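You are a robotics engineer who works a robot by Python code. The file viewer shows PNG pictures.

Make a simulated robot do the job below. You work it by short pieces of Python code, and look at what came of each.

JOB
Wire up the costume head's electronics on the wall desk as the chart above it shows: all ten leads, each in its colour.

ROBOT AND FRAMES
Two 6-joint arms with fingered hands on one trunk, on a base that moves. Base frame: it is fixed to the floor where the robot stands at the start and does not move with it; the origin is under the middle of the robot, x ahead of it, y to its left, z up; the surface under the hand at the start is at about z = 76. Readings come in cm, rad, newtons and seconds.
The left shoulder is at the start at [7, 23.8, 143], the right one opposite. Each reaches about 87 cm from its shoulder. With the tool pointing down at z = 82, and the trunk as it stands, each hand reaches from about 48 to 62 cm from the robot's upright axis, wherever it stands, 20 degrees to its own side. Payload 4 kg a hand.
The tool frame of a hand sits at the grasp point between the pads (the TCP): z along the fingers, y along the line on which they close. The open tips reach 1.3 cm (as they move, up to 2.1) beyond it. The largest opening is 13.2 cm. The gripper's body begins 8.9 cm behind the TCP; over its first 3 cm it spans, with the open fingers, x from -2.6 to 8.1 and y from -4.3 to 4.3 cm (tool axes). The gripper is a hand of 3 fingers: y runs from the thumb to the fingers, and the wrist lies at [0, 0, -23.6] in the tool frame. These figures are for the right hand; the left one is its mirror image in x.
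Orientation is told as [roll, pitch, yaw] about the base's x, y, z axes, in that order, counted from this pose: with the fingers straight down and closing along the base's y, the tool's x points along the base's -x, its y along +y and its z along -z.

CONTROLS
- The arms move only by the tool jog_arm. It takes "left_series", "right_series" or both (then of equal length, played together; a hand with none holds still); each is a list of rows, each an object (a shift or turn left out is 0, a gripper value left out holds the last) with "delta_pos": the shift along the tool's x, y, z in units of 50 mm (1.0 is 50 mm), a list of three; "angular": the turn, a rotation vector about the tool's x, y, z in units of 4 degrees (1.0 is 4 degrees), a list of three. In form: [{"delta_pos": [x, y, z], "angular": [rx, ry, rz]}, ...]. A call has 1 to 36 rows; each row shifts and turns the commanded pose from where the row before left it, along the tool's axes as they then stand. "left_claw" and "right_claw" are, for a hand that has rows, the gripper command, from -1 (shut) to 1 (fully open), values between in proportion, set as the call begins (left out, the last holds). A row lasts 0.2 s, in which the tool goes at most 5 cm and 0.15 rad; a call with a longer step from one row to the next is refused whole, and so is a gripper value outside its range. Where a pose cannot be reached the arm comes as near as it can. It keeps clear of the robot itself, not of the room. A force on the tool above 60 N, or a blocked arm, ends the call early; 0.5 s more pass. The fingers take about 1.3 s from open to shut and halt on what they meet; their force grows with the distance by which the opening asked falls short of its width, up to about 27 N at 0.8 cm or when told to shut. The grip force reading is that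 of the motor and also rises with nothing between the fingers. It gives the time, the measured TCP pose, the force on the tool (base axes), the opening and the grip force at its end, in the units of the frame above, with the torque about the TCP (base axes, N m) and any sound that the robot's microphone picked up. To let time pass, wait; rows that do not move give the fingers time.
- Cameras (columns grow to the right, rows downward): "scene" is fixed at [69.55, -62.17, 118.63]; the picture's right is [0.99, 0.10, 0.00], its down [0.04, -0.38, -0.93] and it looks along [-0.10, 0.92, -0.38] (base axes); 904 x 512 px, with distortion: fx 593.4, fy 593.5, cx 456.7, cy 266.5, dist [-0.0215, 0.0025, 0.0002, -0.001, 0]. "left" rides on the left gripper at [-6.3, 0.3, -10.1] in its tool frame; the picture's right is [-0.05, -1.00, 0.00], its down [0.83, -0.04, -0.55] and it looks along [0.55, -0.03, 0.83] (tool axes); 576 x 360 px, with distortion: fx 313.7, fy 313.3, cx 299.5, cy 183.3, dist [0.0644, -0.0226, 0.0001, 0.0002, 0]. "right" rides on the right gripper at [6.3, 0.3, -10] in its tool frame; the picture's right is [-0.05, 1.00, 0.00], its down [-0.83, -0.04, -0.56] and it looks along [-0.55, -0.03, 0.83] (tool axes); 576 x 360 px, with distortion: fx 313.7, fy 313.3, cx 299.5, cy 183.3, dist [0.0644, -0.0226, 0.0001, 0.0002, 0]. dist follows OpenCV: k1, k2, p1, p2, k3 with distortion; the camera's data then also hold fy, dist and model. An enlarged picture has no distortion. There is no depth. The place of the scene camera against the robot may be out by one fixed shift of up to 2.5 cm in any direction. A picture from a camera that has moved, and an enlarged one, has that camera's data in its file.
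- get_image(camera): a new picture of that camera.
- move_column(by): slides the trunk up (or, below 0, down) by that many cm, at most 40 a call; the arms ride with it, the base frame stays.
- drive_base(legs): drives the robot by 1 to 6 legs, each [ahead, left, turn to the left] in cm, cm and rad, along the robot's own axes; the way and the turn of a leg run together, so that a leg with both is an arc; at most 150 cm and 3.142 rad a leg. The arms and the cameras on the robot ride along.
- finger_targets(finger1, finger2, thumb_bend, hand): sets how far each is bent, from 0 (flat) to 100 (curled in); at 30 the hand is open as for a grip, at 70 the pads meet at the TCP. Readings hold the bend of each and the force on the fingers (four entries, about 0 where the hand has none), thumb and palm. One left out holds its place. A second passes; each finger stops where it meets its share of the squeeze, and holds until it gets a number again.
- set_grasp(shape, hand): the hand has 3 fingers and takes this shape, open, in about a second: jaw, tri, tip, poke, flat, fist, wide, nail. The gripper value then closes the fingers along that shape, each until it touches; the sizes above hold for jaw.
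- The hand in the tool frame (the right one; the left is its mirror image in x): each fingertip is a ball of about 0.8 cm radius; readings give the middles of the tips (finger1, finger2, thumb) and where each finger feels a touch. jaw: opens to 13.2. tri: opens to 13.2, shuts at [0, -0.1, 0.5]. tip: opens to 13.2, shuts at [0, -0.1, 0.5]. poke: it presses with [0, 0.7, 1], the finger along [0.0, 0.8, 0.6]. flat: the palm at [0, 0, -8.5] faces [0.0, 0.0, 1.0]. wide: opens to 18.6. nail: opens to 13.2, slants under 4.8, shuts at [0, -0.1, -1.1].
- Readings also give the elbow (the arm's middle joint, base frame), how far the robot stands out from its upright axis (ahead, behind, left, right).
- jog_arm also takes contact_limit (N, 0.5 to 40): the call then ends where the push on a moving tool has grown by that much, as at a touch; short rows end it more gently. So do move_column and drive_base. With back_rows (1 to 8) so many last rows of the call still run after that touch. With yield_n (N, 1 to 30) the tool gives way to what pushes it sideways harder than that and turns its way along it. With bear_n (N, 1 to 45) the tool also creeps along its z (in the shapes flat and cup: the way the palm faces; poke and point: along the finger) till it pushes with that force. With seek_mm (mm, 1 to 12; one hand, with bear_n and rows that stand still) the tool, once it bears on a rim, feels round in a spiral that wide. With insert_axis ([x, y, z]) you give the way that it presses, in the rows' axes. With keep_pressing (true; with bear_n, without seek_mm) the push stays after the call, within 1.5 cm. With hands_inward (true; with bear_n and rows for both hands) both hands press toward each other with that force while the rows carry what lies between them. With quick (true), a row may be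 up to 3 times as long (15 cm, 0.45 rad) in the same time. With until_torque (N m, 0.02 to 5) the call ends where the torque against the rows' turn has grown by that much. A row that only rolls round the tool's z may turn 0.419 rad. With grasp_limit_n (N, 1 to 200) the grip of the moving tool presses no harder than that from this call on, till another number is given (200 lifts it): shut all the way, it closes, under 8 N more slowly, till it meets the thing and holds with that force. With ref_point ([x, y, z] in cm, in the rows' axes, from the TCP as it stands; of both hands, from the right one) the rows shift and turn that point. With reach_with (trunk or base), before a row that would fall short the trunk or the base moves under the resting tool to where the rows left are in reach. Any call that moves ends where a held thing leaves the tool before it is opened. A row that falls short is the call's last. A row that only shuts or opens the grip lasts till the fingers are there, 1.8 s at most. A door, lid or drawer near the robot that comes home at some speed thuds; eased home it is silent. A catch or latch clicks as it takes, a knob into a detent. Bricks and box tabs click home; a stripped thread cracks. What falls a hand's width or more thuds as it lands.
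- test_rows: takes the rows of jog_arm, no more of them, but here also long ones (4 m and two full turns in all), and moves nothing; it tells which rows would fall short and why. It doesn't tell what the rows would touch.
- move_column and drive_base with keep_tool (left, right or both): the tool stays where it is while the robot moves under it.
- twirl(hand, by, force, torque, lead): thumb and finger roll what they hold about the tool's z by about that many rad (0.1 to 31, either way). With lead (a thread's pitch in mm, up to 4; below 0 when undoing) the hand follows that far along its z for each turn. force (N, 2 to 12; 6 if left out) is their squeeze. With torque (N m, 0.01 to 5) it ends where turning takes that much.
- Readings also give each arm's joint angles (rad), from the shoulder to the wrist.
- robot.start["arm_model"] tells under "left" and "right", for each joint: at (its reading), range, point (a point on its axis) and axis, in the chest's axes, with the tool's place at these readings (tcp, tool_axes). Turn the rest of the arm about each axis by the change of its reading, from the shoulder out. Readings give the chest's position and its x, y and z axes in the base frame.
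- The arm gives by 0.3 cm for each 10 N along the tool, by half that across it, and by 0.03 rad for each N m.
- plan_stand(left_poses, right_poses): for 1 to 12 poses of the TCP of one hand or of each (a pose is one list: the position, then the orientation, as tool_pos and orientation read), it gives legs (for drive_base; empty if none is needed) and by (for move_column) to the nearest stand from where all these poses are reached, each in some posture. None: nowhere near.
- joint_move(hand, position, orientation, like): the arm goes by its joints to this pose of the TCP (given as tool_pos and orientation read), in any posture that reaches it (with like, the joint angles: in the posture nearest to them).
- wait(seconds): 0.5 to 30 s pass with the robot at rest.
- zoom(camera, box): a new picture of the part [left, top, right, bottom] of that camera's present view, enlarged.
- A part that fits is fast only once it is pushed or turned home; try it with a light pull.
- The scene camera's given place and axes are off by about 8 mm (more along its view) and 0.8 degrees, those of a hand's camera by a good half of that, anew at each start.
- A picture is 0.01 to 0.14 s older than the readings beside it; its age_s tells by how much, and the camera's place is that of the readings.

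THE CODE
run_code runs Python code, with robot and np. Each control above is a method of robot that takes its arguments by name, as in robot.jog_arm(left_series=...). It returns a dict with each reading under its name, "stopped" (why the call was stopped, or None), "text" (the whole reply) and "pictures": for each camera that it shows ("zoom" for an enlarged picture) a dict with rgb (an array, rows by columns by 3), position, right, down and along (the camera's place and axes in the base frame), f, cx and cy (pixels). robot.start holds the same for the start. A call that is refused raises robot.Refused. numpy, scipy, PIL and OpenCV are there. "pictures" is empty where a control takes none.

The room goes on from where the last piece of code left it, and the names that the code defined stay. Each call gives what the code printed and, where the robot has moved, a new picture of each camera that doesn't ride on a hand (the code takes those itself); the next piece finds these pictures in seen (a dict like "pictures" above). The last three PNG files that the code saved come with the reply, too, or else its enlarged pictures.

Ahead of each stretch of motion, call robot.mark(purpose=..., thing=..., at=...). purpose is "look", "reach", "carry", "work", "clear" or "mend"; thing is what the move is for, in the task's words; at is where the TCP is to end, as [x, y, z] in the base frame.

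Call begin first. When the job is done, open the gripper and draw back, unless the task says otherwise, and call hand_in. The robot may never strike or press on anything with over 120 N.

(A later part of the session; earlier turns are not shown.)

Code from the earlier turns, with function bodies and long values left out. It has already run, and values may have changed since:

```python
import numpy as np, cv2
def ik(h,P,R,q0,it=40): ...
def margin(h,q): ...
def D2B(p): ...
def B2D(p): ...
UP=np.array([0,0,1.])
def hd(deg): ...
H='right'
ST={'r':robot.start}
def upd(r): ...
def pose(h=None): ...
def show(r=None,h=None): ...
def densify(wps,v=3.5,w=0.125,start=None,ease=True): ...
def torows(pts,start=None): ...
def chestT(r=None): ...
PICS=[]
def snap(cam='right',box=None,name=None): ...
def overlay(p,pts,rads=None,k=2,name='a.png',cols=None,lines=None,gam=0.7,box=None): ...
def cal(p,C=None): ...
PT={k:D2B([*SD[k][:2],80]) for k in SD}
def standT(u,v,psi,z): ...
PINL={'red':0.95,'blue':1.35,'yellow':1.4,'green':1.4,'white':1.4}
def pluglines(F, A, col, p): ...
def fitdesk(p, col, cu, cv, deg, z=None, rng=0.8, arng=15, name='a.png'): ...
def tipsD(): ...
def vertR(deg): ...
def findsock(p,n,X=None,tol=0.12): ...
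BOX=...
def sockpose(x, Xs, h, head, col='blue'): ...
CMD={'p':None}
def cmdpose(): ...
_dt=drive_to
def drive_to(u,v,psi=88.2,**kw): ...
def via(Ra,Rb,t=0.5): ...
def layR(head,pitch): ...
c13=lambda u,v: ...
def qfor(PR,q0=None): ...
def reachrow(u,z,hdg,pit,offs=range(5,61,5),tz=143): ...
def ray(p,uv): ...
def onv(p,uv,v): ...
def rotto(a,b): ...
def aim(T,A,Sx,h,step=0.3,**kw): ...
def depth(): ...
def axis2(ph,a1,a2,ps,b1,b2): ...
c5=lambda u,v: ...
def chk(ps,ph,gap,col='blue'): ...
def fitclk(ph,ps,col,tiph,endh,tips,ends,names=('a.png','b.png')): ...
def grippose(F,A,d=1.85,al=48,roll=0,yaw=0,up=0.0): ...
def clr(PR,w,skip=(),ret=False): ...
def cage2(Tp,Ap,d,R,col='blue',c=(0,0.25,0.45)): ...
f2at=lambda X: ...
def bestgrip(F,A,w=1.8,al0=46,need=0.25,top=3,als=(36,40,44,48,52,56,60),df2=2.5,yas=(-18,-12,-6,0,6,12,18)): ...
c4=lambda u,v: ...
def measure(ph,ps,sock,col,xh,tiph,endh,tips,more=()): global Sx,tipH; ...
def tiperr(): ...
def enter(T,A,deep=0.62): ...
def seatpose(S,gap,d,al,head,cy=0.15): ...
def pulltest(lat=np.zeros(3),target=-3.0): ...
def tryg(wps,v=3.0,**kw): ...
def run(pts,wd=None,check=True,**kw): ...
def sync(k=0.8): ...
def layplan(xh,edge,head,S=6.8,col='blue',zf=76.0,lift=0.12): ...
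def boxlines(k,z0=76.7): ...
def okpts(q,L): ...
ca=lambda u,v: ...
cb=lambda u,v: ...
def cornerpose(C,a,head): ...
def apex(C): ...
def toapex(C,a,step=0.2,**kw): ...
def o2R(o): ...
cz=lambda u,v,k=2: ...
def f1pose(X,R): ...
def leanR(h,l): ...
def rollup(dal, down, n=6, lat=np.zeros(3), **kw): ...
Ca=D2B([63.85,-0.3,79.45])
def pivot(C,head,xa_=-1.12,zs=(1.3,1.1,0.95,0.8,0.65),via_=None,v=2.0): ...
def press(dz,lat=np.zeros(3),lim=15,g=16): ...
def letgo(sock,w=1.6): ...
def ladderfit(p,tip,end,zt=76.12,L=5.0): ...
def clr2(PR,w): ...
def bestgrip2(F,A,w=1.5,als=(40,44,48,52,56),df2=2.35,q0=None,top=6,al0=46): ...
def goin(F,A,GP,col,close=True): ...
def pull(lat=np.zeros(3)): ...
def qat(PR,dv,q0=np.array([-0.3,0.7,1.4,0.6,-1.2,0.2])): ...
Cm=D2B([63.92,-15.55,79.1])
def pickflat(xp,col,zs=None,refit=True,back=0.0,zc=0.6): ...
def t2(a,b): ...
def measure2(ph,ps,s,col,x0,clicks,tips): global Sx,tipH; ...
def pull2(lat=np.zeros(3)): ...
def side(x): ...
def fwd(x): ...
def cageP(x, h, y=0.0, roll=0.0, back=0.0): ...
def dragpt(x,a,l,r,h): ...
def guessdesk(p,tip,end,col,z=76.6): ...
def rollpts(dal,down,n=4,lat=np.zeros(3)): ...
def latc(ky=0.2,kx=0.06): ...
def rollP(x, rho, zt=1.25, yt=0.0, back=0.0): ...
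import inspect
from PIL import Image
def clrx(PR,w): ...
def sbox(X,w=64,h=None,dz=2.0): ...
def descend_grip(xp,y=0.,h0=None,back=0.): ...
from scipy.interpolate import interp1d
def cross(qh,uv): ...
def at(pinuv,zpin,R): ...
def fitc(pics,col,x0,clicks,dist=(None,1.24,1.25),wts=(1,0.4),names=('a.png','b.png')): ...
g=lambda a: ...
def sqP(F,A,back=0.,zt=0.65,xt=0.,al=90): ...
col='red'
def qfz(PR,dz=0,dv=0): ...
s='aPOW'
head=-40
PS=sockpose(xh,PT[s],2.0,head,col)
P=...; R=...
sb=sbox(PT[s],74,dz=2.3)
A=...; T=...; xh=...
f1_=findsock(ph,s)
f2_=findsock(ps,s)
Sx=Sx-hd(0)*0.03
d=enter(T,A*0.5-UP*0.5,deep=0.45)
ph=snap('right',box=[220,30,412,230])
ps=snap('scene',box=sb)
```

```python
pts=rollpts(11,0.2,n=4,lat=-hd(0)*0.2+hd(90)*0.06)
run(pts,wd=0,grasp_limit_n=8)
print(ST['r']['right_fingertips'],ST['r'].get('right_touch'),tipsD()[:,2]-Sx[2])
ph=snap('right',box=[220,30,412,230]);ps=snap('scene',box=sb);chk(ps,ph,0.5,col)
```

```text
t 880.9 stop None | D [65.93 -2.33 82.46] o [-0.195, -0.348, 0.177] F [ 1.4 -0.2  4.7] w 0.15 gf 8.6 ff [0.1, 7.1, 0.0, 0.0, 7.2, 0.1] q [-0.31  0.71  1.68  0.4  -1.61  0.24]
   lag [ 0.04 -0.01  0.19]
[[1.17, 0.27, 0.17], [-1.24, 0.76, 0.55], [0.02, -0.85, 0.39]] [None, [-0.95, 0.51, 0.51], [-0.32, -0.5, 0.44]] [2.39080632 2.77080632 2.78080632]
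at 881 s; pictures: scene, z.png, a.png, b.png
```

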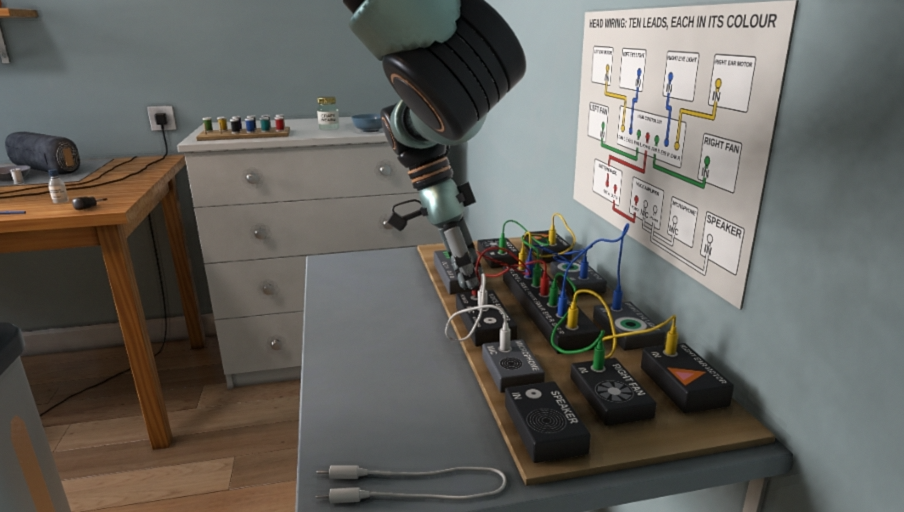

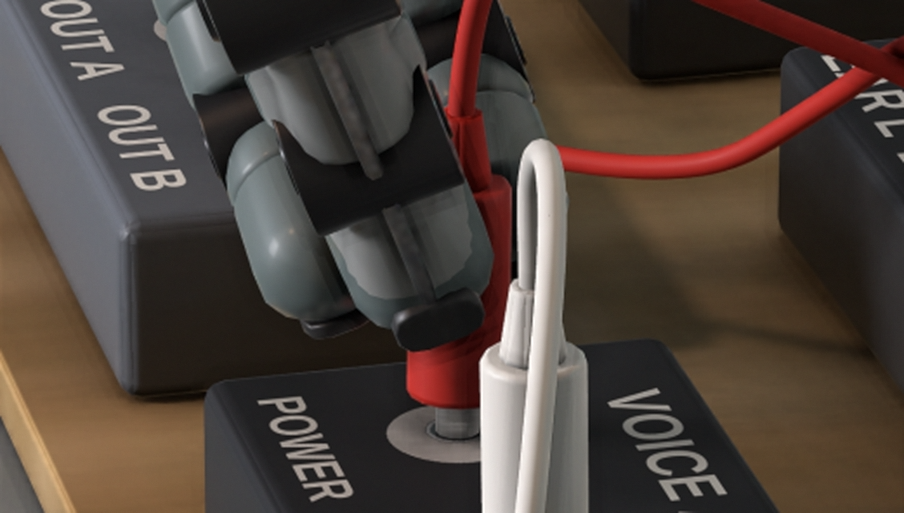

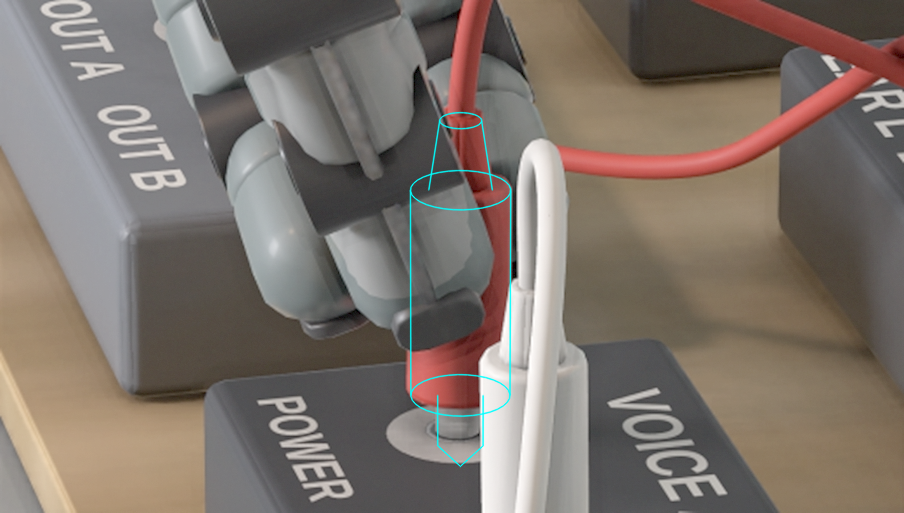

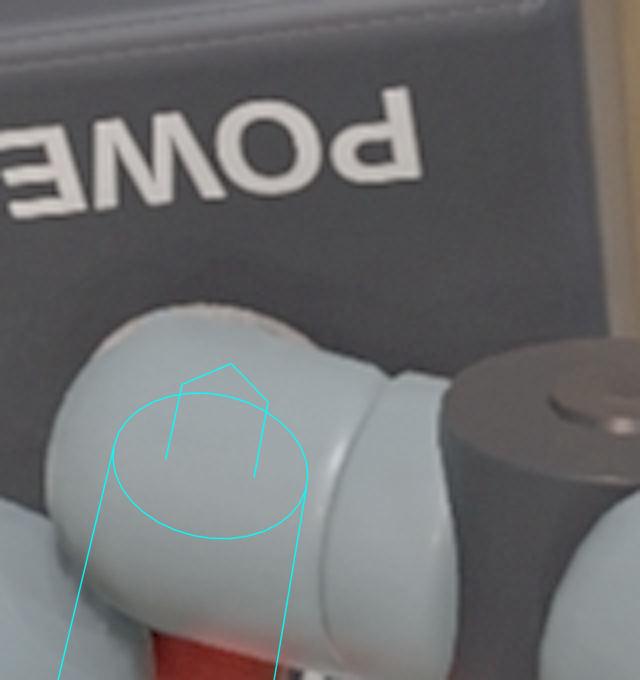

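```python
r=press(1.2,lat=latc(0.12,0.05),lim=16)
ph=snap('right',box=[220,30,412,230]);ps=snap('scene',box=sb);chk(ps,ph,0,col)
```

```text
t 883.3 stop None | D [65.85 -2.4  81.81] o [-0.193, -0.353, 0.178] F [ 0.6 -0.4 13.5] w 0.15 gf 16.0 ff [0.0, 15.6, 0.0, 0.0, 17.8, 0.0] q [-0.3   0.7   1.66  0.37 -1.59  0.23]
   lag [-0.06  0.05  0.74]
[[1.23, 0.04, 0.17], [-1.24, 0.76, 0.55], [0.03, -0.76, 0.3]] [None, [-0.93, 0.6, 0.72], [-0.11, -0.41, 0.32]] [1.75080632 2.13080632 2.19080632]
at 883 s; pictures: scene, z.png, a.png, b.png
```

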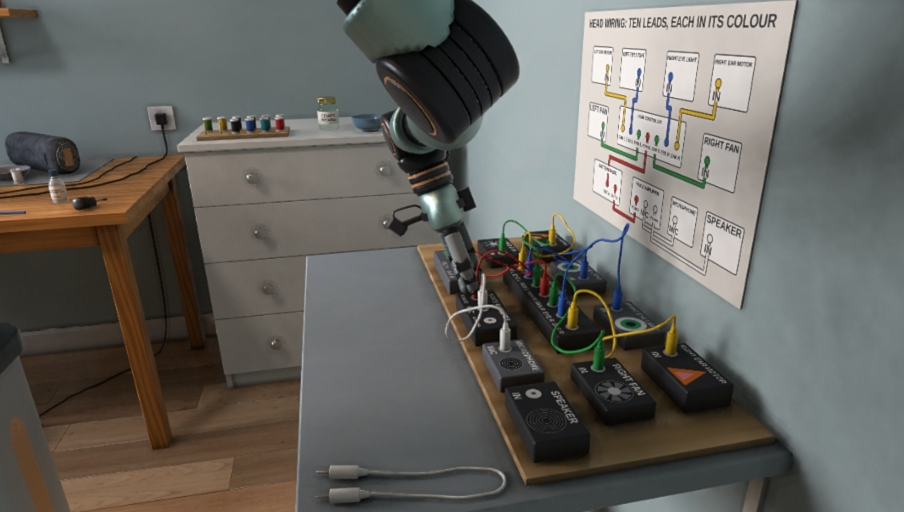

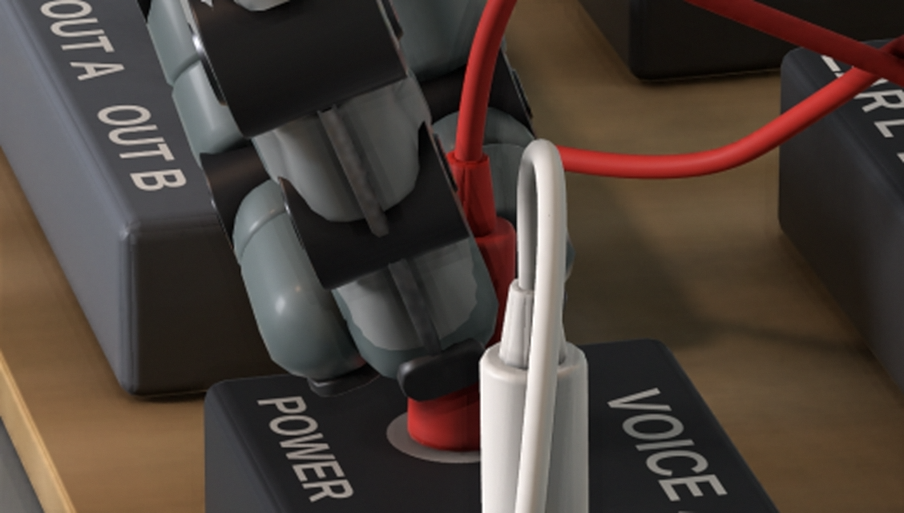

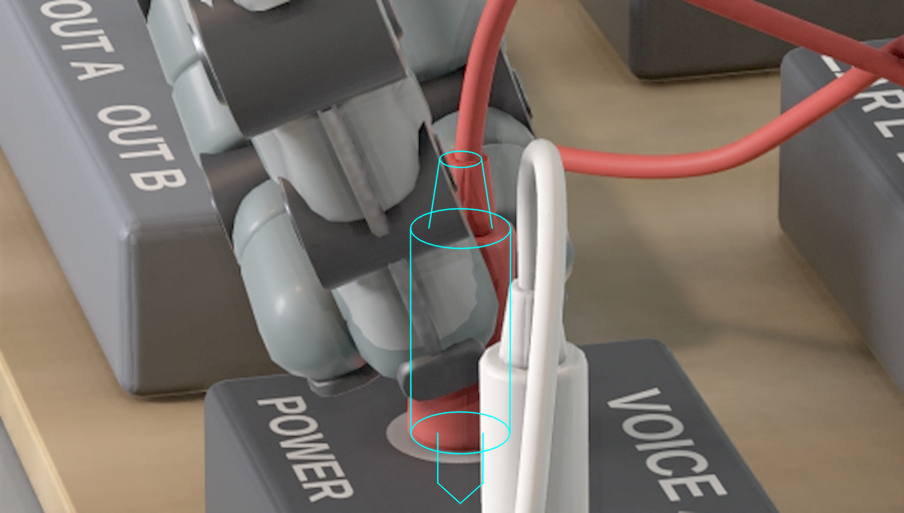

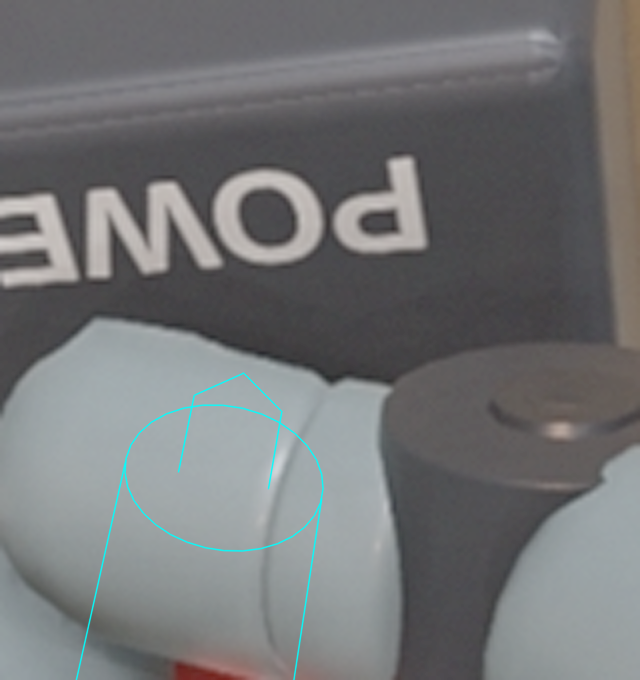

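```python
robot.mark(purpose='work',thing='red plug in amplifier POWER: light pull test',at=pose()[0].round(1).tolist())
fz=pull2(-latc(0.06,0));print(fz,ST['r']['right_fingertips'],ST['r'].get('right_touch'))
ps=snap('scene',box=sb);q=cal(ps);overlay(q,[],lines=pluglines(Sx,-UP,col,q),name='a.png',k=1.0,gam=0.55)
pg=snap('scene',box=[300,400,520,512],name='b.png')
pk=snap('scene',box=[470,340,620,470],name='c.png')
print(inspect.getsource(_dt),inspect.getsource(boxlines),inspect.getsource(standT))
```

```text
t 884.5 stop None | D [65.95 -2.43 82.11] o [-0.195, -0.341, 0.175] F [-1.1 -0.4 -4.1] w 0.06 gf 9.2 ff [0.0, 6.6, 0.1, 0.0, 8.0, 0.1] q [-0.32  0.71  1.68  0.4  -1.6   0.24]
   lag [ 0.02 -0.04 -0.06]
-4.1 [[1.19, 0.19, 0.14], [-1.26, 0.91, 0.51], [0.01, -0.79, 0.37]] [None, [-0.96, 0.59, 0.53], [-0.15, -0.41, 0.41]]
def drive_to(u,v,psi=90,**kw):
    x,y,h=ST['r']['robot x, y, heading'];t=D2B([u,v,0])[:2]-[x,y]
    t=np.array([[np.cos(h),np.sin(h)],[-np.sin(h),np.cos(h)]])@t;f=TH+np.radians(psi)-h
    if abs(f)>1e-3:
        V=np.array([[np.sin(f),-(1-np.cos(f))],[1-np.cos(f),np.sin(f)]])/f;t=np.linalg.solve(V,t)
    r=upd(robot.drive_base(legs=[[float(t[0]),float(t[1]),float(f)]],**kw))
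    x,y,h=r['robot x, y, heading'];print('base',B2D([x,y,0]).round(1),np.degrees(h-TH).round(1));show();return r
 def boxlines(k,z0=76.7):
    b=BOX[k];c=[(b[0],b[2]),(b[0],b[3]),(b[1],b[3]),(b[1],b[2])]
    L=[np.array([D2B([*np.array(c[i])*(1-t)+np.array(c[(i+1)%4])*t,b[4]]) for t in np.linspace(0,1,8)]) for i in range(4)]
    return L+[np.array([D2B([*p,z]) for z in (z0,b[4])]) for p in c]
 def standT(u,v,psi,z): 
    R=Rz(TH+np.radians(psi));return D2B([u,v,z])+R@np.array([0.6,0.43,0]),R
at 885 s; pictures: scene, a.png, b.png, c.png
```

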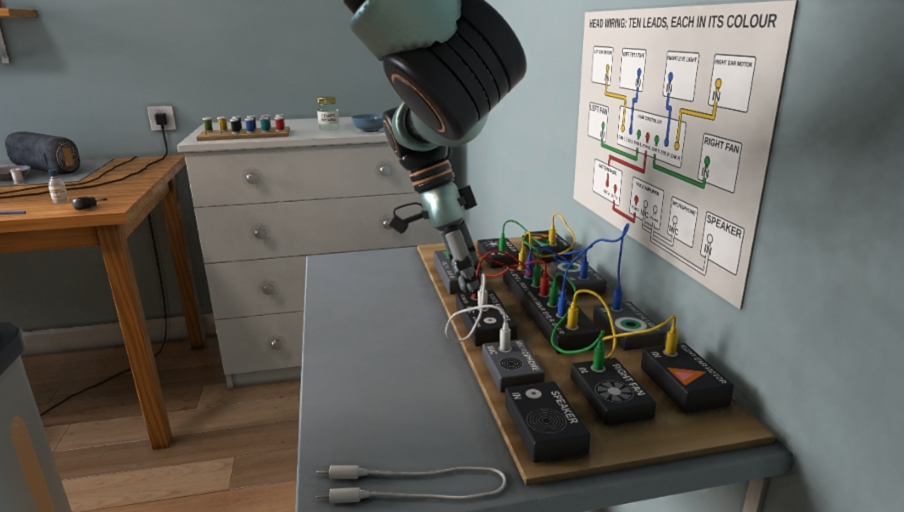

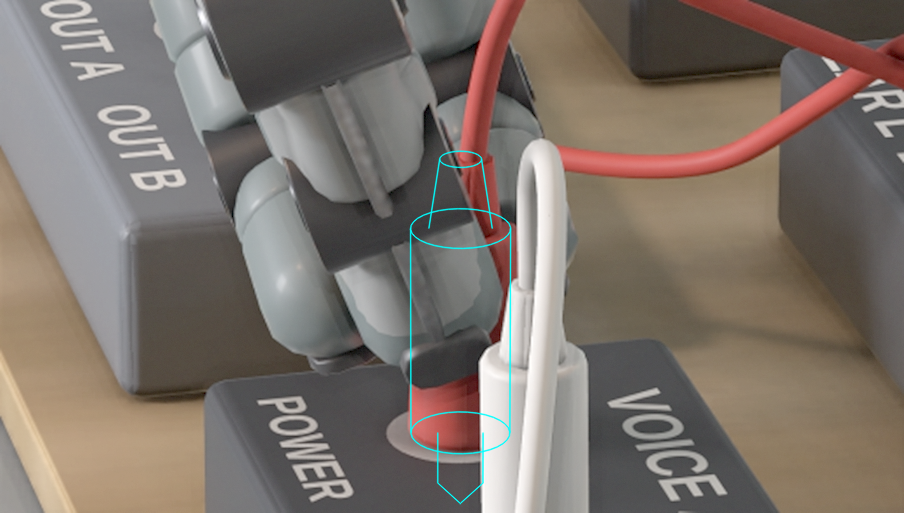

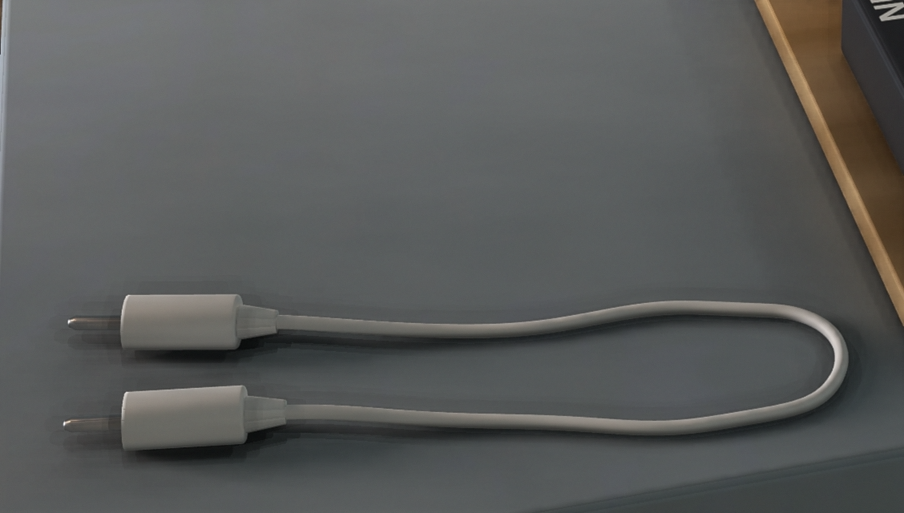

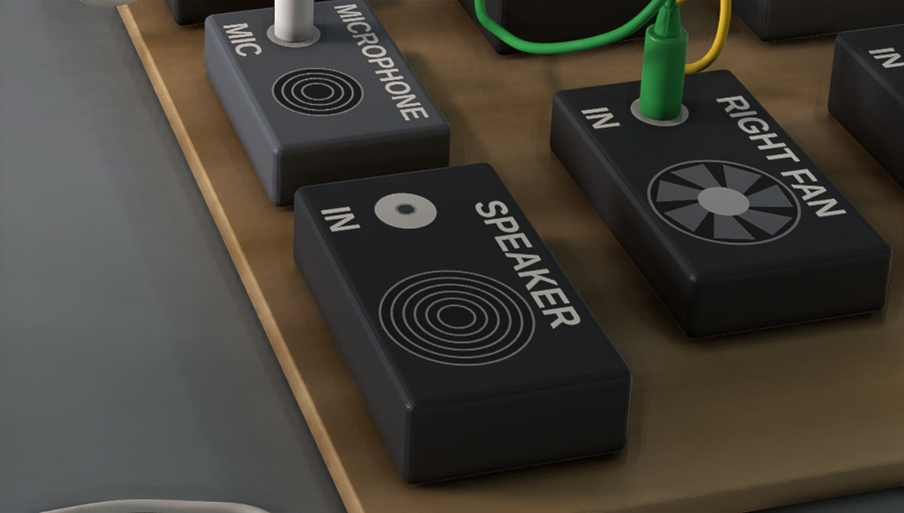

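```python
wa=guessdesk(pg,(68,323),(278,321),'white');wb=guessdesk(pg,(63,425),(286,412),'white')
wa=fitdesk(pg,'white',*wa,rng=0,arng=0,name=None);wb=fitdesk(pg,'white',*wb,rng=0,arng=0,name=None)
q=cal(pk);overlay(q,[],lines=boxlines('spk')+boxlines('mic'),name='a.png',k=1.4,gam=0.55)
print(B2D(PT['spk']),B2D(Ca),B2D(Cm),BOX['amp'])
pa=snap('scene',box=[445,280,525,350]);q=cal(pa);overlay(q,[],lines=boxlines('amp'),name='b.png',k=1.2,gam=0.55)
def qst(PR,v,z,q0=np.array([-0.6,0.4,1.7,0.4,-1.1,0.])):
    c,Rc=standT(13.3,v,88.2,z);q,e=ik(H,Rc.T@(PR[0]-c),Rc.T@PR[1],q0.copy(),it=80);return np.round([e,margin(H,q).min()],2).tolist(),q.round(2)
Cs=D2B([63.6,-26.2,79.5])
x0=np.array([-0.1,0.2,0.85,30,8.])
for z in (137.5,143):
  for v in (-42.5,-46):
    print('trunk',z,'v',v)
    for nm,PR in (('pick',cageP(wa,0.9)),('hover',cageP(wa,5)),('corner',cornerpose(Cs,(-1.05,-0.2,0.45),165)),('corner+',cornerpose(Cs,(-1.05,-0.2,4),165)),('aSPK-100',sockpose(x0,PT['aSPK'],1,-100,'white')),('aSPK60',sockpose(x0,PT['aSPK'],1,55,'white')),('spk0',sockpose(x0,PT['spk'],2.5,0,'white')),('spk-40',sockpose(x0,PT['spk'],2.5,-40,'white'))): print('  ',nm,*qst(PR,v,z))
for head in (150,158,168,178,188): 
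    PRh=cornerpose(Cs,(-1.05,-0.2,0.45),head);b=BOX.pop('spk');c=clr(PRh,1.0,ret=True);BOX['spk']=b;print(head,c,clr(PRh,1.0,ret=True))
```

```text
len 5.00
len 4.99
plug centre [ 45.45 -32.27 167.01] score 0.31
plug centre [ 45.37 -35.44 171.2 ] score 0.35
[ 66.27555541 -28.13568254  79.53409729] [63.85 -0.3  79.45] [ 63.92 -15.55  79.1 ] (63.85, 69.7, -12.6, -0.3, 79.45)
trunk 137.5 v -42.5
   pick [0.0, 0.19] [-0.96  0.44  2.07  0.28 -1.08  0.43]
   hover [0.0, 0.11] [-1.04  0.57  2.22  0.31 -1.13  0.57]
   corner [0.0, 0.17] [-0.98  1.2   1.82  0.91 -0.72  0.59]
   corner+ [6.97, 0.22] [-0.93  1.2   1.92  1.06 -0.83  0.51]
   aSPK-100 [0.0, 0.17] [ 0.36  0.58  0.84  0.43 -1.83  1.05]
   aSPK60 [0.0, 0.47] [-0.68  0.92  1.81  0.21 -0.73 -0.67]
   spk0 [0.0, 0.15] [-1.    0.97  2.06  0.09 -1.24  0.44]
   spk-40 [0.0, 0.43] [-0.69  0.89  1.91  0.43 -1.58  0.76]
trunk 137.5 v -46
   pick [0.0, 0.3] [-0.85  0.42  2.05  0.3  -1.17  0.4 ]
   hover [0.0, 0.23] [-0.92  0.54  2.2   0.34 -1.23  0.52]
   corner [0.0, 0.35] [-0.8   1.09  1.78  0.92 -0.88  0.47]
   corner+ [0.32, 0.06] [-1.1   1.53  1.89  1.01 -0.58  0.83]
   aSPK-100 [0.0, 0.26] [ 0.57  0.52  0.56  0.29 -1.75  0.99]
   aSPK60 [0.0, 0.61] [-0.54  0.83  1.75  0.27 -0.8  -0.84]
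   spk0 [0.0, 0.3] [-0.86  0.9   2.03  0.11 -1.31  0.31]
   spk-40 [0.0, 0.34] [-0.54  0.8   1.85  0.38 -1.66  0.65]
trunk 143 v -42.5
   pick [0.0, 0.3] [-0.85  0.32  1.85  0.25 -0.99  0.3 ]
   hover [0.0, 0.22] [-0.93  0.4   2.01  0.27 -1.06  0.39]
   corner [0.01, 0.41] [-0.74  0.86  1.62  0.82 -0.87  0.28]
   corner+ [0.0, 0.28] [-0.87  1.05  1.75  0.88 -0.81  0.45]
   aSPK-100 [0.01, 0.24] [ 0.61  0.5   0.28  0.26 -1.51  0.94]
   aSPK60 [0.01, 0.6] [-0.55  0.7   1.6   0.18 -0.65 -0.9 ]
   spk0 [0.0, 0.32] [-0.83  0.69  1.86 -0.04 -1.16  0.2 ]
   spk-40 [0.0, 0.49] [-0.57  0.67  1.72  0.24 -1.52  0.59]
trunk 143 v -46
   pick [0.0, 0.4] [-0.76  0.31  1.83  0.26 -1.07  0.29]
   hover [0.0, 0.32] [-0.83  0.39  2.    0.28 -1.15  0.37]
   corner [0.0, 0.54] [-0.61  0.81  1.58  0.81 -0.97  0.24]
   corner+ [0.0, 0.43] [-0.73  0.97  1.71  0.88 -0.93  0.38]
   aSPK-100 [2.96, 0.11] [ 0.73  0.46  0.14  0.19 -1.48  0.91]
   aSPK60 [0.0, 0.72] [-0.43  0.65  1.54  0.22 -0.7  -1.01]
   spk0 [0.01, 0.43] [-0.72  0.65  1.83 -0.03 -1.21  0.12]
   spk-40 [0.0, 0.44] [-0.45  0.62  1.66  0.2  -1.57  0.52]
150 (np.float64(0.3443895612275214), ('f2_0', 'mic')) (np.float64(0.3443895612275214), ('f2_0', 'mic'))
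158 (np.float64(0.2426099294597821), ('f2_0', 'mic')) (np.float64(0.2426099294597821), ('f2_0', 'mic'))
168 (np.float64(0.1574888498201814), ('f2_0', 'mic')) (np.float64(0.1574888498201814), ('f2_0', 'mic'))
178 (np.float64(0.1200425034303444), ('f2_0', 'mic')) (np.float64(0.1200425034303444), ('f2_0', 'mic'))
188 (np.float64(0.20339559397374396), ('f2_0', 'mic')) (np.float64(0.08669106112258329), ('th_0', 'spk'))
at 885 s; pictures: a.png, z.png, b.png
```

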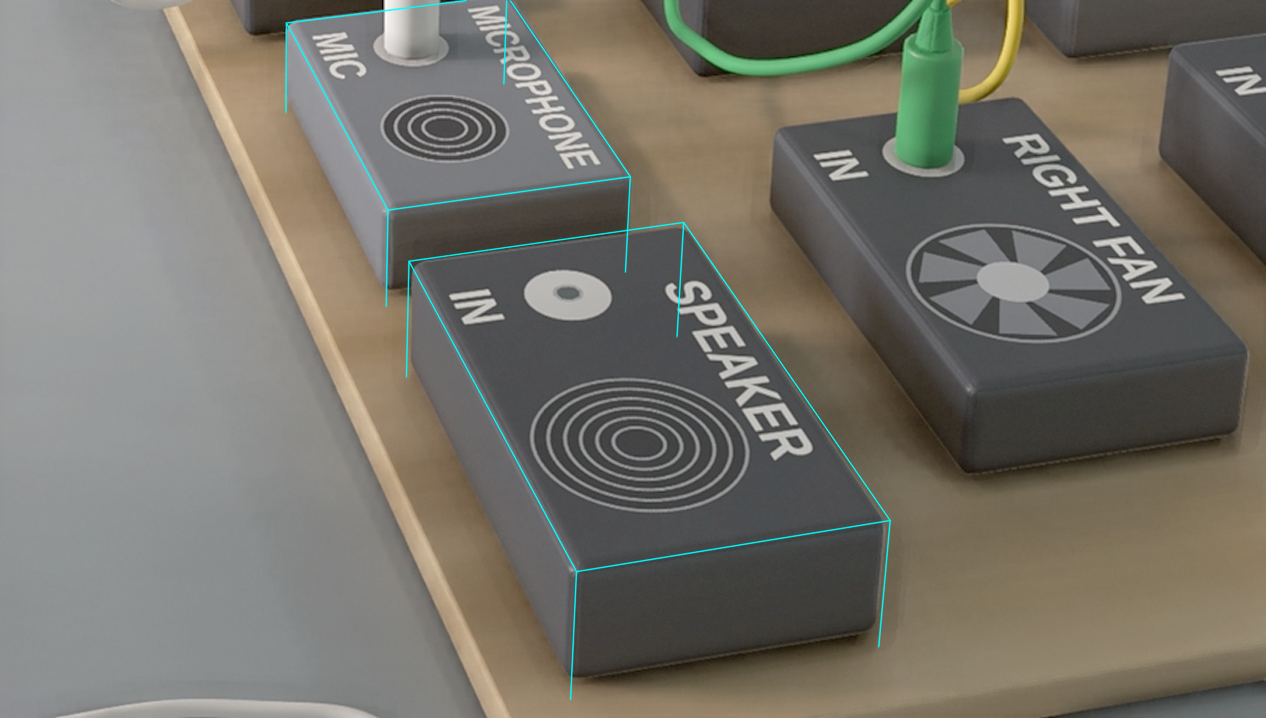

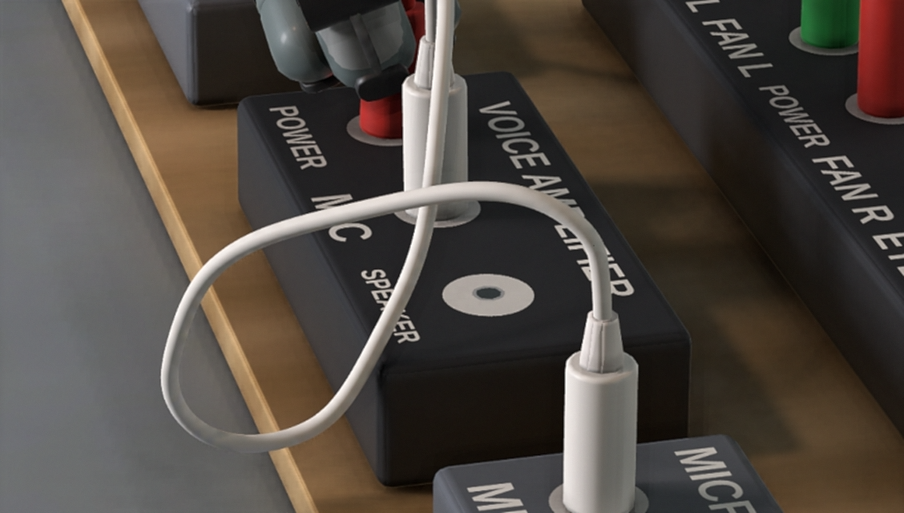

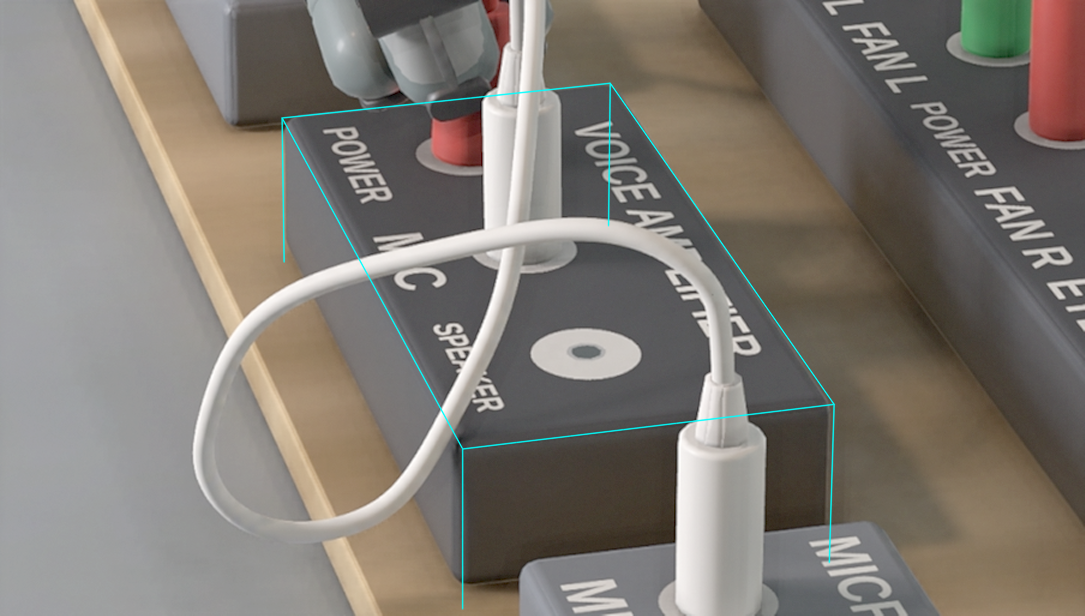

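```python
Cs=D2B([63.63,-26.25,79.5])
xa=np.array([-0.1,0.2,0.85,29,5.]);xb=np.array([-0.2,0.2,0.9,32,13.])
PRS=(('pick',cageP(wa,2.3)),('hover',cageP(wa,5)),('corner+',cornerpose(Cs,(-1.05,-0.2,4),158)),('A2',sockpose(xa,PT['aSPK'],5,-103,'white')),('A0',sockpose(xa,PT['aSPK'],0.6,-103,'white')),('B2',sockpose(xb,PT['aSPK'],3,-103,'white')),('B0',sockpose(xb,PT['aSPK'],0.6,-103,'white')),('spk',sockpose(xa,PT['spk'],4,-30,'white')))
for z in (139,141,143,145):
  for v in (-38,-40,-42.5):
    print(z,v,' '.join('%s %.1f/%.2f'%(nm,*qst(PR,v,z)[0]) for nm,PR in PRS))
ids=[p['id'] for p in PICS[-75:] if p['cam']=='right' and p['f']<400];print([(i,B2D(PICS[i]['position']).round(1).tolist()) for i in ids])
pn=snap('right');Image.fromarray(pn['rgb']).resize((1152,720)).save('a.png')
pw=snap('scene',box=[430,262,540,350],name='b.png')
```

```text
139 -38 pick 0.0/0.07 hover 0.0/0.00 corner+ 14.7/0.00 A2 0.0/0.12 A0 0.0/0.22 B2 0.0/0.11 B0 0.0/0.19 spk 0.0/0.17
139 -40 pick 0.0/0.12 hover 0.0/0.06 corner+ 11.6/0.00 A2 0.0/0.11 A0 0.0/0.23 B2 0.0/0.12 B0 0.0/0.21 spk 0.0/0.26
139 -42.5 pick 0.0/0.20 hover 0.0/0.14 corner+ 6.3/0.00 A2 0.0/0.11 A0 0.0/0.25 B2 0.0/0.16 B0 0.0/0.29 spk 0.0/0.37
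141 -38 pick 0.0/0.11 hover 0.0/0.05 corner+ 12.7/0.00 A2 0.0/0.16 A0 0.0/0.28 B2 0.0/0.17 B0 0.0/0.26 spk 0.0/0.25
141 -40 pick 0.0/0.17 hover 0.0/0.11 corner+ 0.0/0.04 A2 0.0/0.16 A0 0.0/0.30 B2 0.0/0.20 B0 0.0/0.31 spk 0.0/0.33
141 -42.5 pick 0.0/0.23 hover 0.0/0.18 corner+ 0.0/0.17 A2 0.0/0.17 A0 0.0/0.34 B2 0.0/0.26 B0 0.6/0.03 spk 0.0/0.42
143 -38 pick 0.0/0.16 hover 0.0/0.10 corner+ 0.0/0.10 A2 0.0/0.21 A0 0.0/0.35 B2 0.0/0.25 B0 0.0/0.37 spk 0.0/0.31
143 -40 pick 0.0/0.21 hover 0.0/0.15 corner+ 0.0/0.18 A2 0.0/0.22 A0 0.0/0.38 B2 0.0/0.29 B0 0.3/0.21 spk 0.0/0.38
143 -42.5 pick 0.0/0.27 hover 0.0/0.22 corner+ 0.0/0.28 A2 0.0/0.24 A0 0.0/0.29 B2 0.2/0.20 B0 2.2/0.33 spk 0.0/0.47
145 -38 pick 0.0/0.21 hover 0.0/0.14 corner+ 0.0/0.20 A2 0.0/0.27 A0 0.0/0.45 B2 0.0/0.35 B0 0.6/0.04 spk 0.0/0.36
145 -40 pick 0.0/0.25 hover 0.0/0.19 corner+ 0.0/0.27 A2 0.0/0.28 A0 0.0/0.34 B2 0.0/0.15 B0 2.1/0.38 spk 0.0/0.43
145 -42.5 pick 0.0/0.32 hover 0.0/0.26 corner+ 0.0/0.36 A2 0.0/0.32 A0 1.1/0.00 B2 1.9/0.32 B0 3.7/0.37 spk 0.0/0.51
[(620, [73.6, -12.1, 94.6]), (623, [51.0, 2.7, 87.5]), (641, [42.6, -20.0, 88.8]), (662, [50.1, -19.5, 88.8]), (665, [55.2, 1.2, 92.4])]
at 885 s; pictures: a.png, b.png
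```

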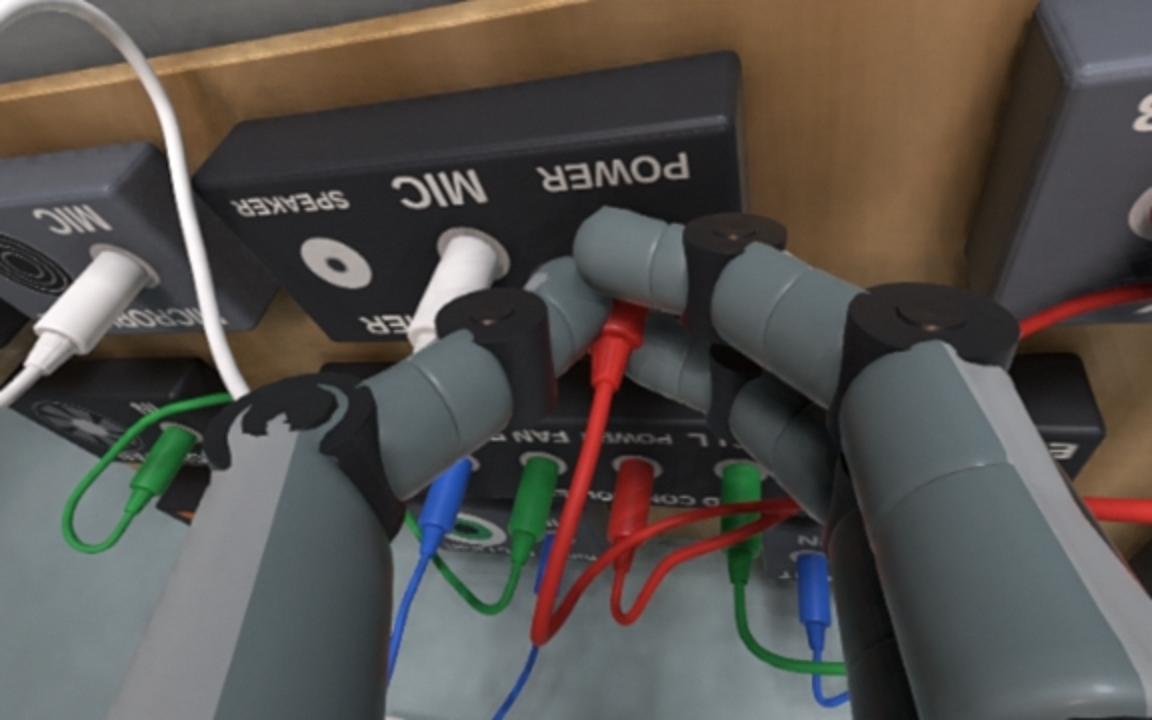

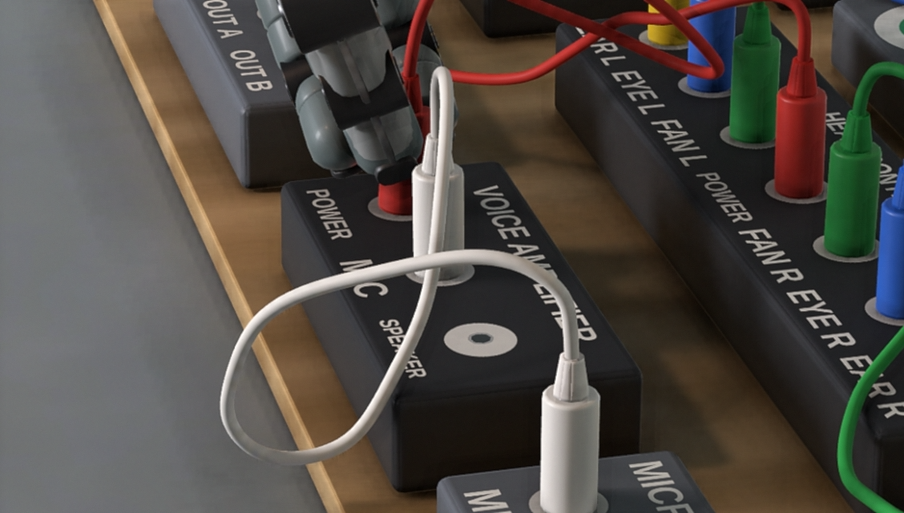

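```python
qs=cal(pw);qh=cal(pn)
wh=np.array([(444,75),(446,120),(441,190),(433,260),(418,325),(395,380),(360,430),(320,455),(280,457),(243,440),(227,400),(235,360),(260,315)])
tt=np.linspace(0,len(wh)-1,500);rc=interp1d(np.arange(len(wh)),wh,axis=0,kind='cubic')(tt)
for uv in ((240,392),(215,335),(195,250),(180,170),(160,100),(120,40),(60,4)): print(uv,cross(qh,(uv[0]/2,uv[1]/2)))
qh=cal(PICS[665])
for uv in ((172,520),(160,440),(152,360),(125,295),(80,276),(10,325)): print(uv,cross(qh,(uv[0]/2,uv[1]/2)))
```

```text
(240, 392) (np.float64(0.005469024072066286), array([65.69, -9.67, 84.02]), array([444., 158.]))
(215, 335) (np.float64(0.004682422073536603), array([ 65.28, -10.68,  82.86]), array([438., 224.]))
(195, 250) (np.float64(0.00669375052070932), array([ 64.56, -11.76,  81.02]), array([419., 320.]))
(180, 170) (np.float64(0.0070902761947544985), array([ 63.58, -12.33,  79.42]), array([383., 400.]))
(160, 100) (np.float64(0.0030629825888134126), array([ 62.48, -12.48,  78.42]), array([338., 447.]))
(120, 40) (np.float64(0.0001478158562269706), array([ 60.68, -10.33,  80.05]), array([240., 350.]))
(60, 4) (np.float64(0.0001785405568208398), array([ 60.32, -12.4 ,  78.81]), array([245., 442.]))
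(172, 520) (np.float64(0.0048777039980610415), array([ 65.09, -11.04,  82.29]), array([434., 254.]))
(160, 440) (np.float64(0.004289107692918759), array([ 64.17, -12.06,  80.26]), array([406., 358.]))
(152, 360) (np.float64(0.005974414493422109), array([ 62.75, -12.46,  78.58]), array([350., 439.]))
(125, 295) (np.float64(0.00039584691793568037), array([ 60.39, -10.83,  79.89]), array([232., 367.]))
(80, 276) (np.float64(0.03620207801499617), array([ 60.06, -12.18,  79.17]), array([233., 424.]))
(10, 325) (np.float64(0.0026988922620102117), array([ 60.85, -14.36,  79.38]), array([286., 458.]))
at 885 s; pictures: none, as the robot has not moved
```

```python
letgo('aPOW',w=1.6)
P,R=cmdpose();col='white'
Rv=vertR(170)
tryg([(P-R[:,2]*3.4,R),(D2B([58.5,-2.5,85.3]),via(R,Rv,0.7)),(D2B([54,-8,82.5]),Rv)],v=2.6)
robot.mark(purpose='reach',thing='last white lead first plug',at=cageP(wa,0.72)[0].round(1).tolist())
r=upd(robot.move_column(by=5.5));CMD['p']=None;show()
drive_to(13.3,-40.5)
print(chestT()[0],ST['r']['right_fingertips'])
ps=snap('scene',box=[410,220,600,350],name='b.png')
```

```text
t 885.6 stop None | D [66.   -2.42 81.99] o [-0.196, -0.342, 0.175] F [ 0.3  0.1 -0.4] w 1.63 gf 0.0 ff [0.1, 0.1, 0.0, 0.1, 0.1, 0.1] q [-0.31  0.71  1.68  0.4  -1.6   0.24]
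   lag [ 0.08 -0.04 -0.03]
sim n 8 err 0.01 marg [0.37 1.14 0.46 2.13 0.34 2.43] maxdq 0.13 min|q5| 1.13 qend [-0.79  0.93  2.05  0.68 -1.13  0.57]
min clr (np.float64(2.85846951310036), ('f2_0', 'PaPOW'))
t 887.8 stop None | D [53.92 -8.08 82.69] o [-0.001, -0.001, 0.139] F [0.  0.4 0.3] w 1.64 gf 0.0 ff [0.0, 0.1, 0.1, 0.0, 0.1, 0.0] q [-0.79  0.94  2.05  0.68 -1.12  0.57]
   lag [-0.08 -0.08  0.19]
t 889.0 stop None | D [54.   -7.97 88.05] o [0.0, -0.001, 0.137] F [-0.1  1.7  0.3] w 1.64 gf 0.1 ff [0.0, 0.0, 0.0, 0.0, 0.0, 0.0] q [-0.8   0.94  2.05  0.68 -1.11  0.58]
base [ 13.2 -40.5   0. ] 88.4
t 890.9 stop None | D [ 53.92 -20.22  88.03] o [0.005, -0.002, 0.141] F [-0.4  0.2  0.2] w 1.64 gf 0.1 ff [0.0, 0.0, 0.0, 0.0, 0.0, 0.1] q [-0.8   0.95  2.06  0.68 -1.11  0.58]
[ 25.11 -34.27 142.73] [[1.19, 1.53, 0.42], [-1.22, 1.59, 0.46], [0.0, -1.65, 0.42]]
at 891 s; pictures: scene, b.png
```

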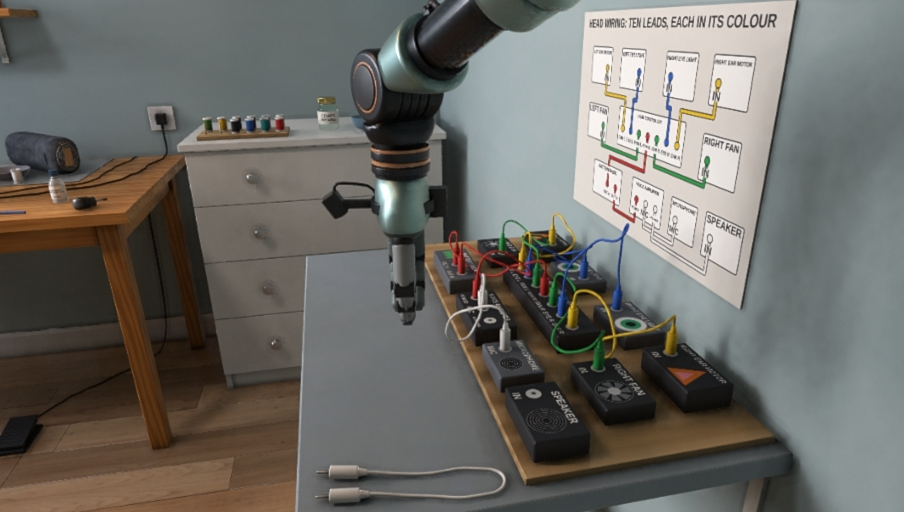

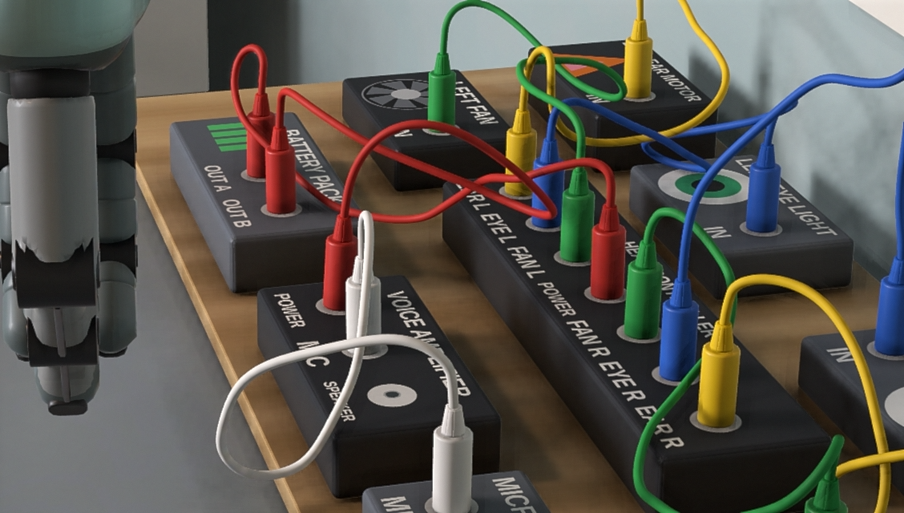

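```python
wa=guessdesk(pg,(68,323),(278,321),'white');print(wa)
PH=cageP(wa,2.3,0.05)
wps=[(PH[0]+UP*2.2+hd(55)*1.8,PH[1]),PH]
print(robot.test_rows(right_series=torows(densify(wps,3.0,0.125,start=cmdpose()),cmdpose()))['text'][:150])
tryg(wps,v=3.0)
p=snap('right');xp=fitdesk(p,'white',*wa,rng=0.25,arng=0,name='a.png')
```

```text
len 5.00
[ 45.49946256 -32.33064854 167.14413989]
every row is in reach
right fingertips at the last pose, as now bent (base frame): [[52.0, -15.2, 78.2], [54.4, -14.9, 78.2], [53.5, -18.2, 78.3]]
sim n 8 err 0.00 marg [0.22 0.75 0.42 2.23 0.88 2.41] maxdq 0.10 min|q5| 0.99 qend [-0.93  0.35  1.93  0.25 -0.99  0.34]
min clr (np.float64(2.073044018147752), ('thnail', 'desk'))
t 893.5 stop None | D [ 45.7  -32.29  78.76] o [0.004, -0.003, 0.095] F [ 0.1 -1.5  0.4] w 1.64 gf 0.0 ff [0.0, 0.1, 0.1, 0.0, 0.0, 0.0] q [-0.93  0.35  1.92  0.25 -0.97  0.34]
   lag [ 0.18 -0.04 -0.01]
plug centre [ 45.51 -32.51 166.62] score 0.40
at 894 s; pictures: scene, a.png
```

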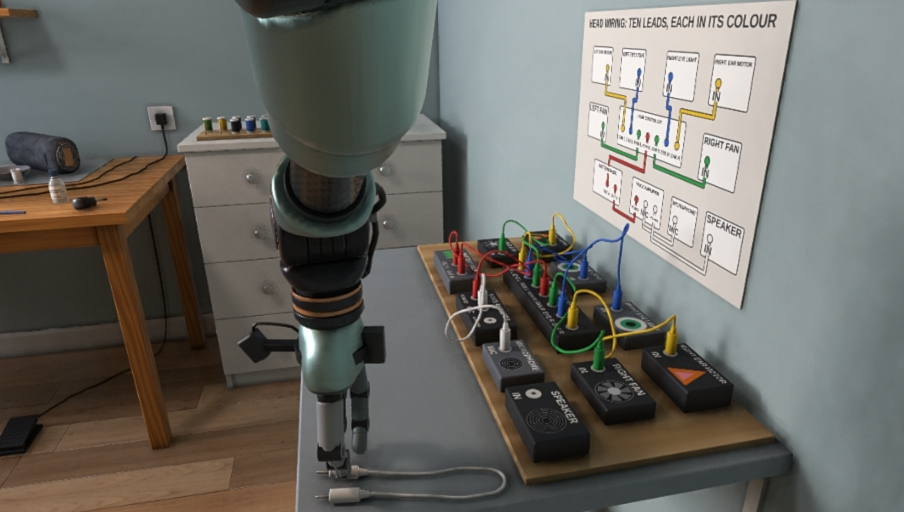

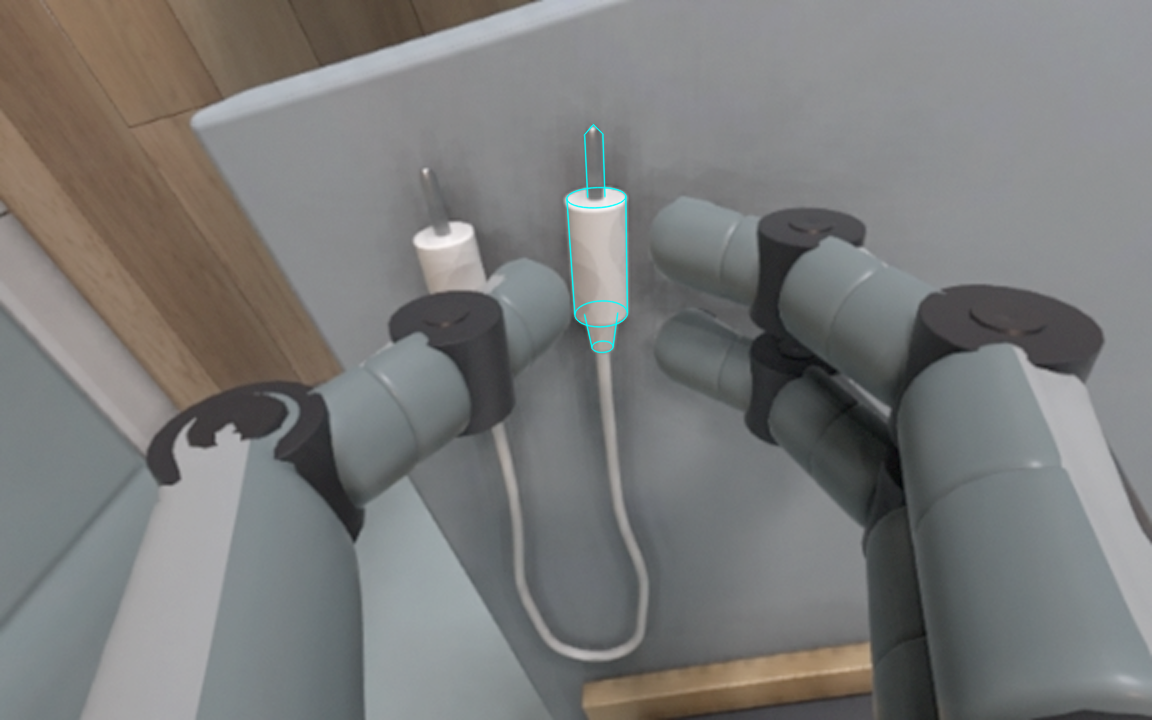

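```python
descend_grip(xp,0.08,back=0.03)
ph=snap('right',box=[220,30,412,230],name='a.png')
```

```text
t 895.3 stop stopped in row 5 (right hand): the force on the tool changed by as much as was asked; the commanded pose now lies on the row's line, as far along as the tool got | D [ 45.55 -32.26  77.44] o [-0.005, 0.007, 0.081] F [-0.9 -0.3  2.2] w 1.61 gf 0.1 ff [0.1, 2.2, 0.0, 0.0, 0.0, 0.1] q [-0.9   0.33  1.86  0.26 -0.95  0.32]
plug in tool [-0.03 -0.24  0.84]
t 895.8 stop None | D [ 45.56 -32.29  77.44] o [-0.005, 0.007, 0.081] F [-0.8  0.8  0.7] w 1.61 gf 0.0 ff [0.1, 1.6, 0.0, 0.0, 0.1, 0.1] q [-0.9   0.33  1.86  0.26 -0.95  0.32]
t 896.7 stop None | D [ 45.6  -32.3   77.34] o [-0.007, 0.008, 0.079] F [0.2 0.3 1.5] w 1.0 gf 5.2 ff [1.8, 2.7, 0.1, 0.0, 3.7, 0.0] q [-0.9   0.34  1.86  0.26 -0.95  0.32]
[[1.25, 1.22, 0.47], [-1.21, 1.29, 0.48], [-0.06, -1.26, 0.45]] [[1.05, 0.59, 0.71], [-1.28, 0.77, 0.87], [0.04, -0.56, 0.64]]
at 897 s; pictures: scene, a.png
```

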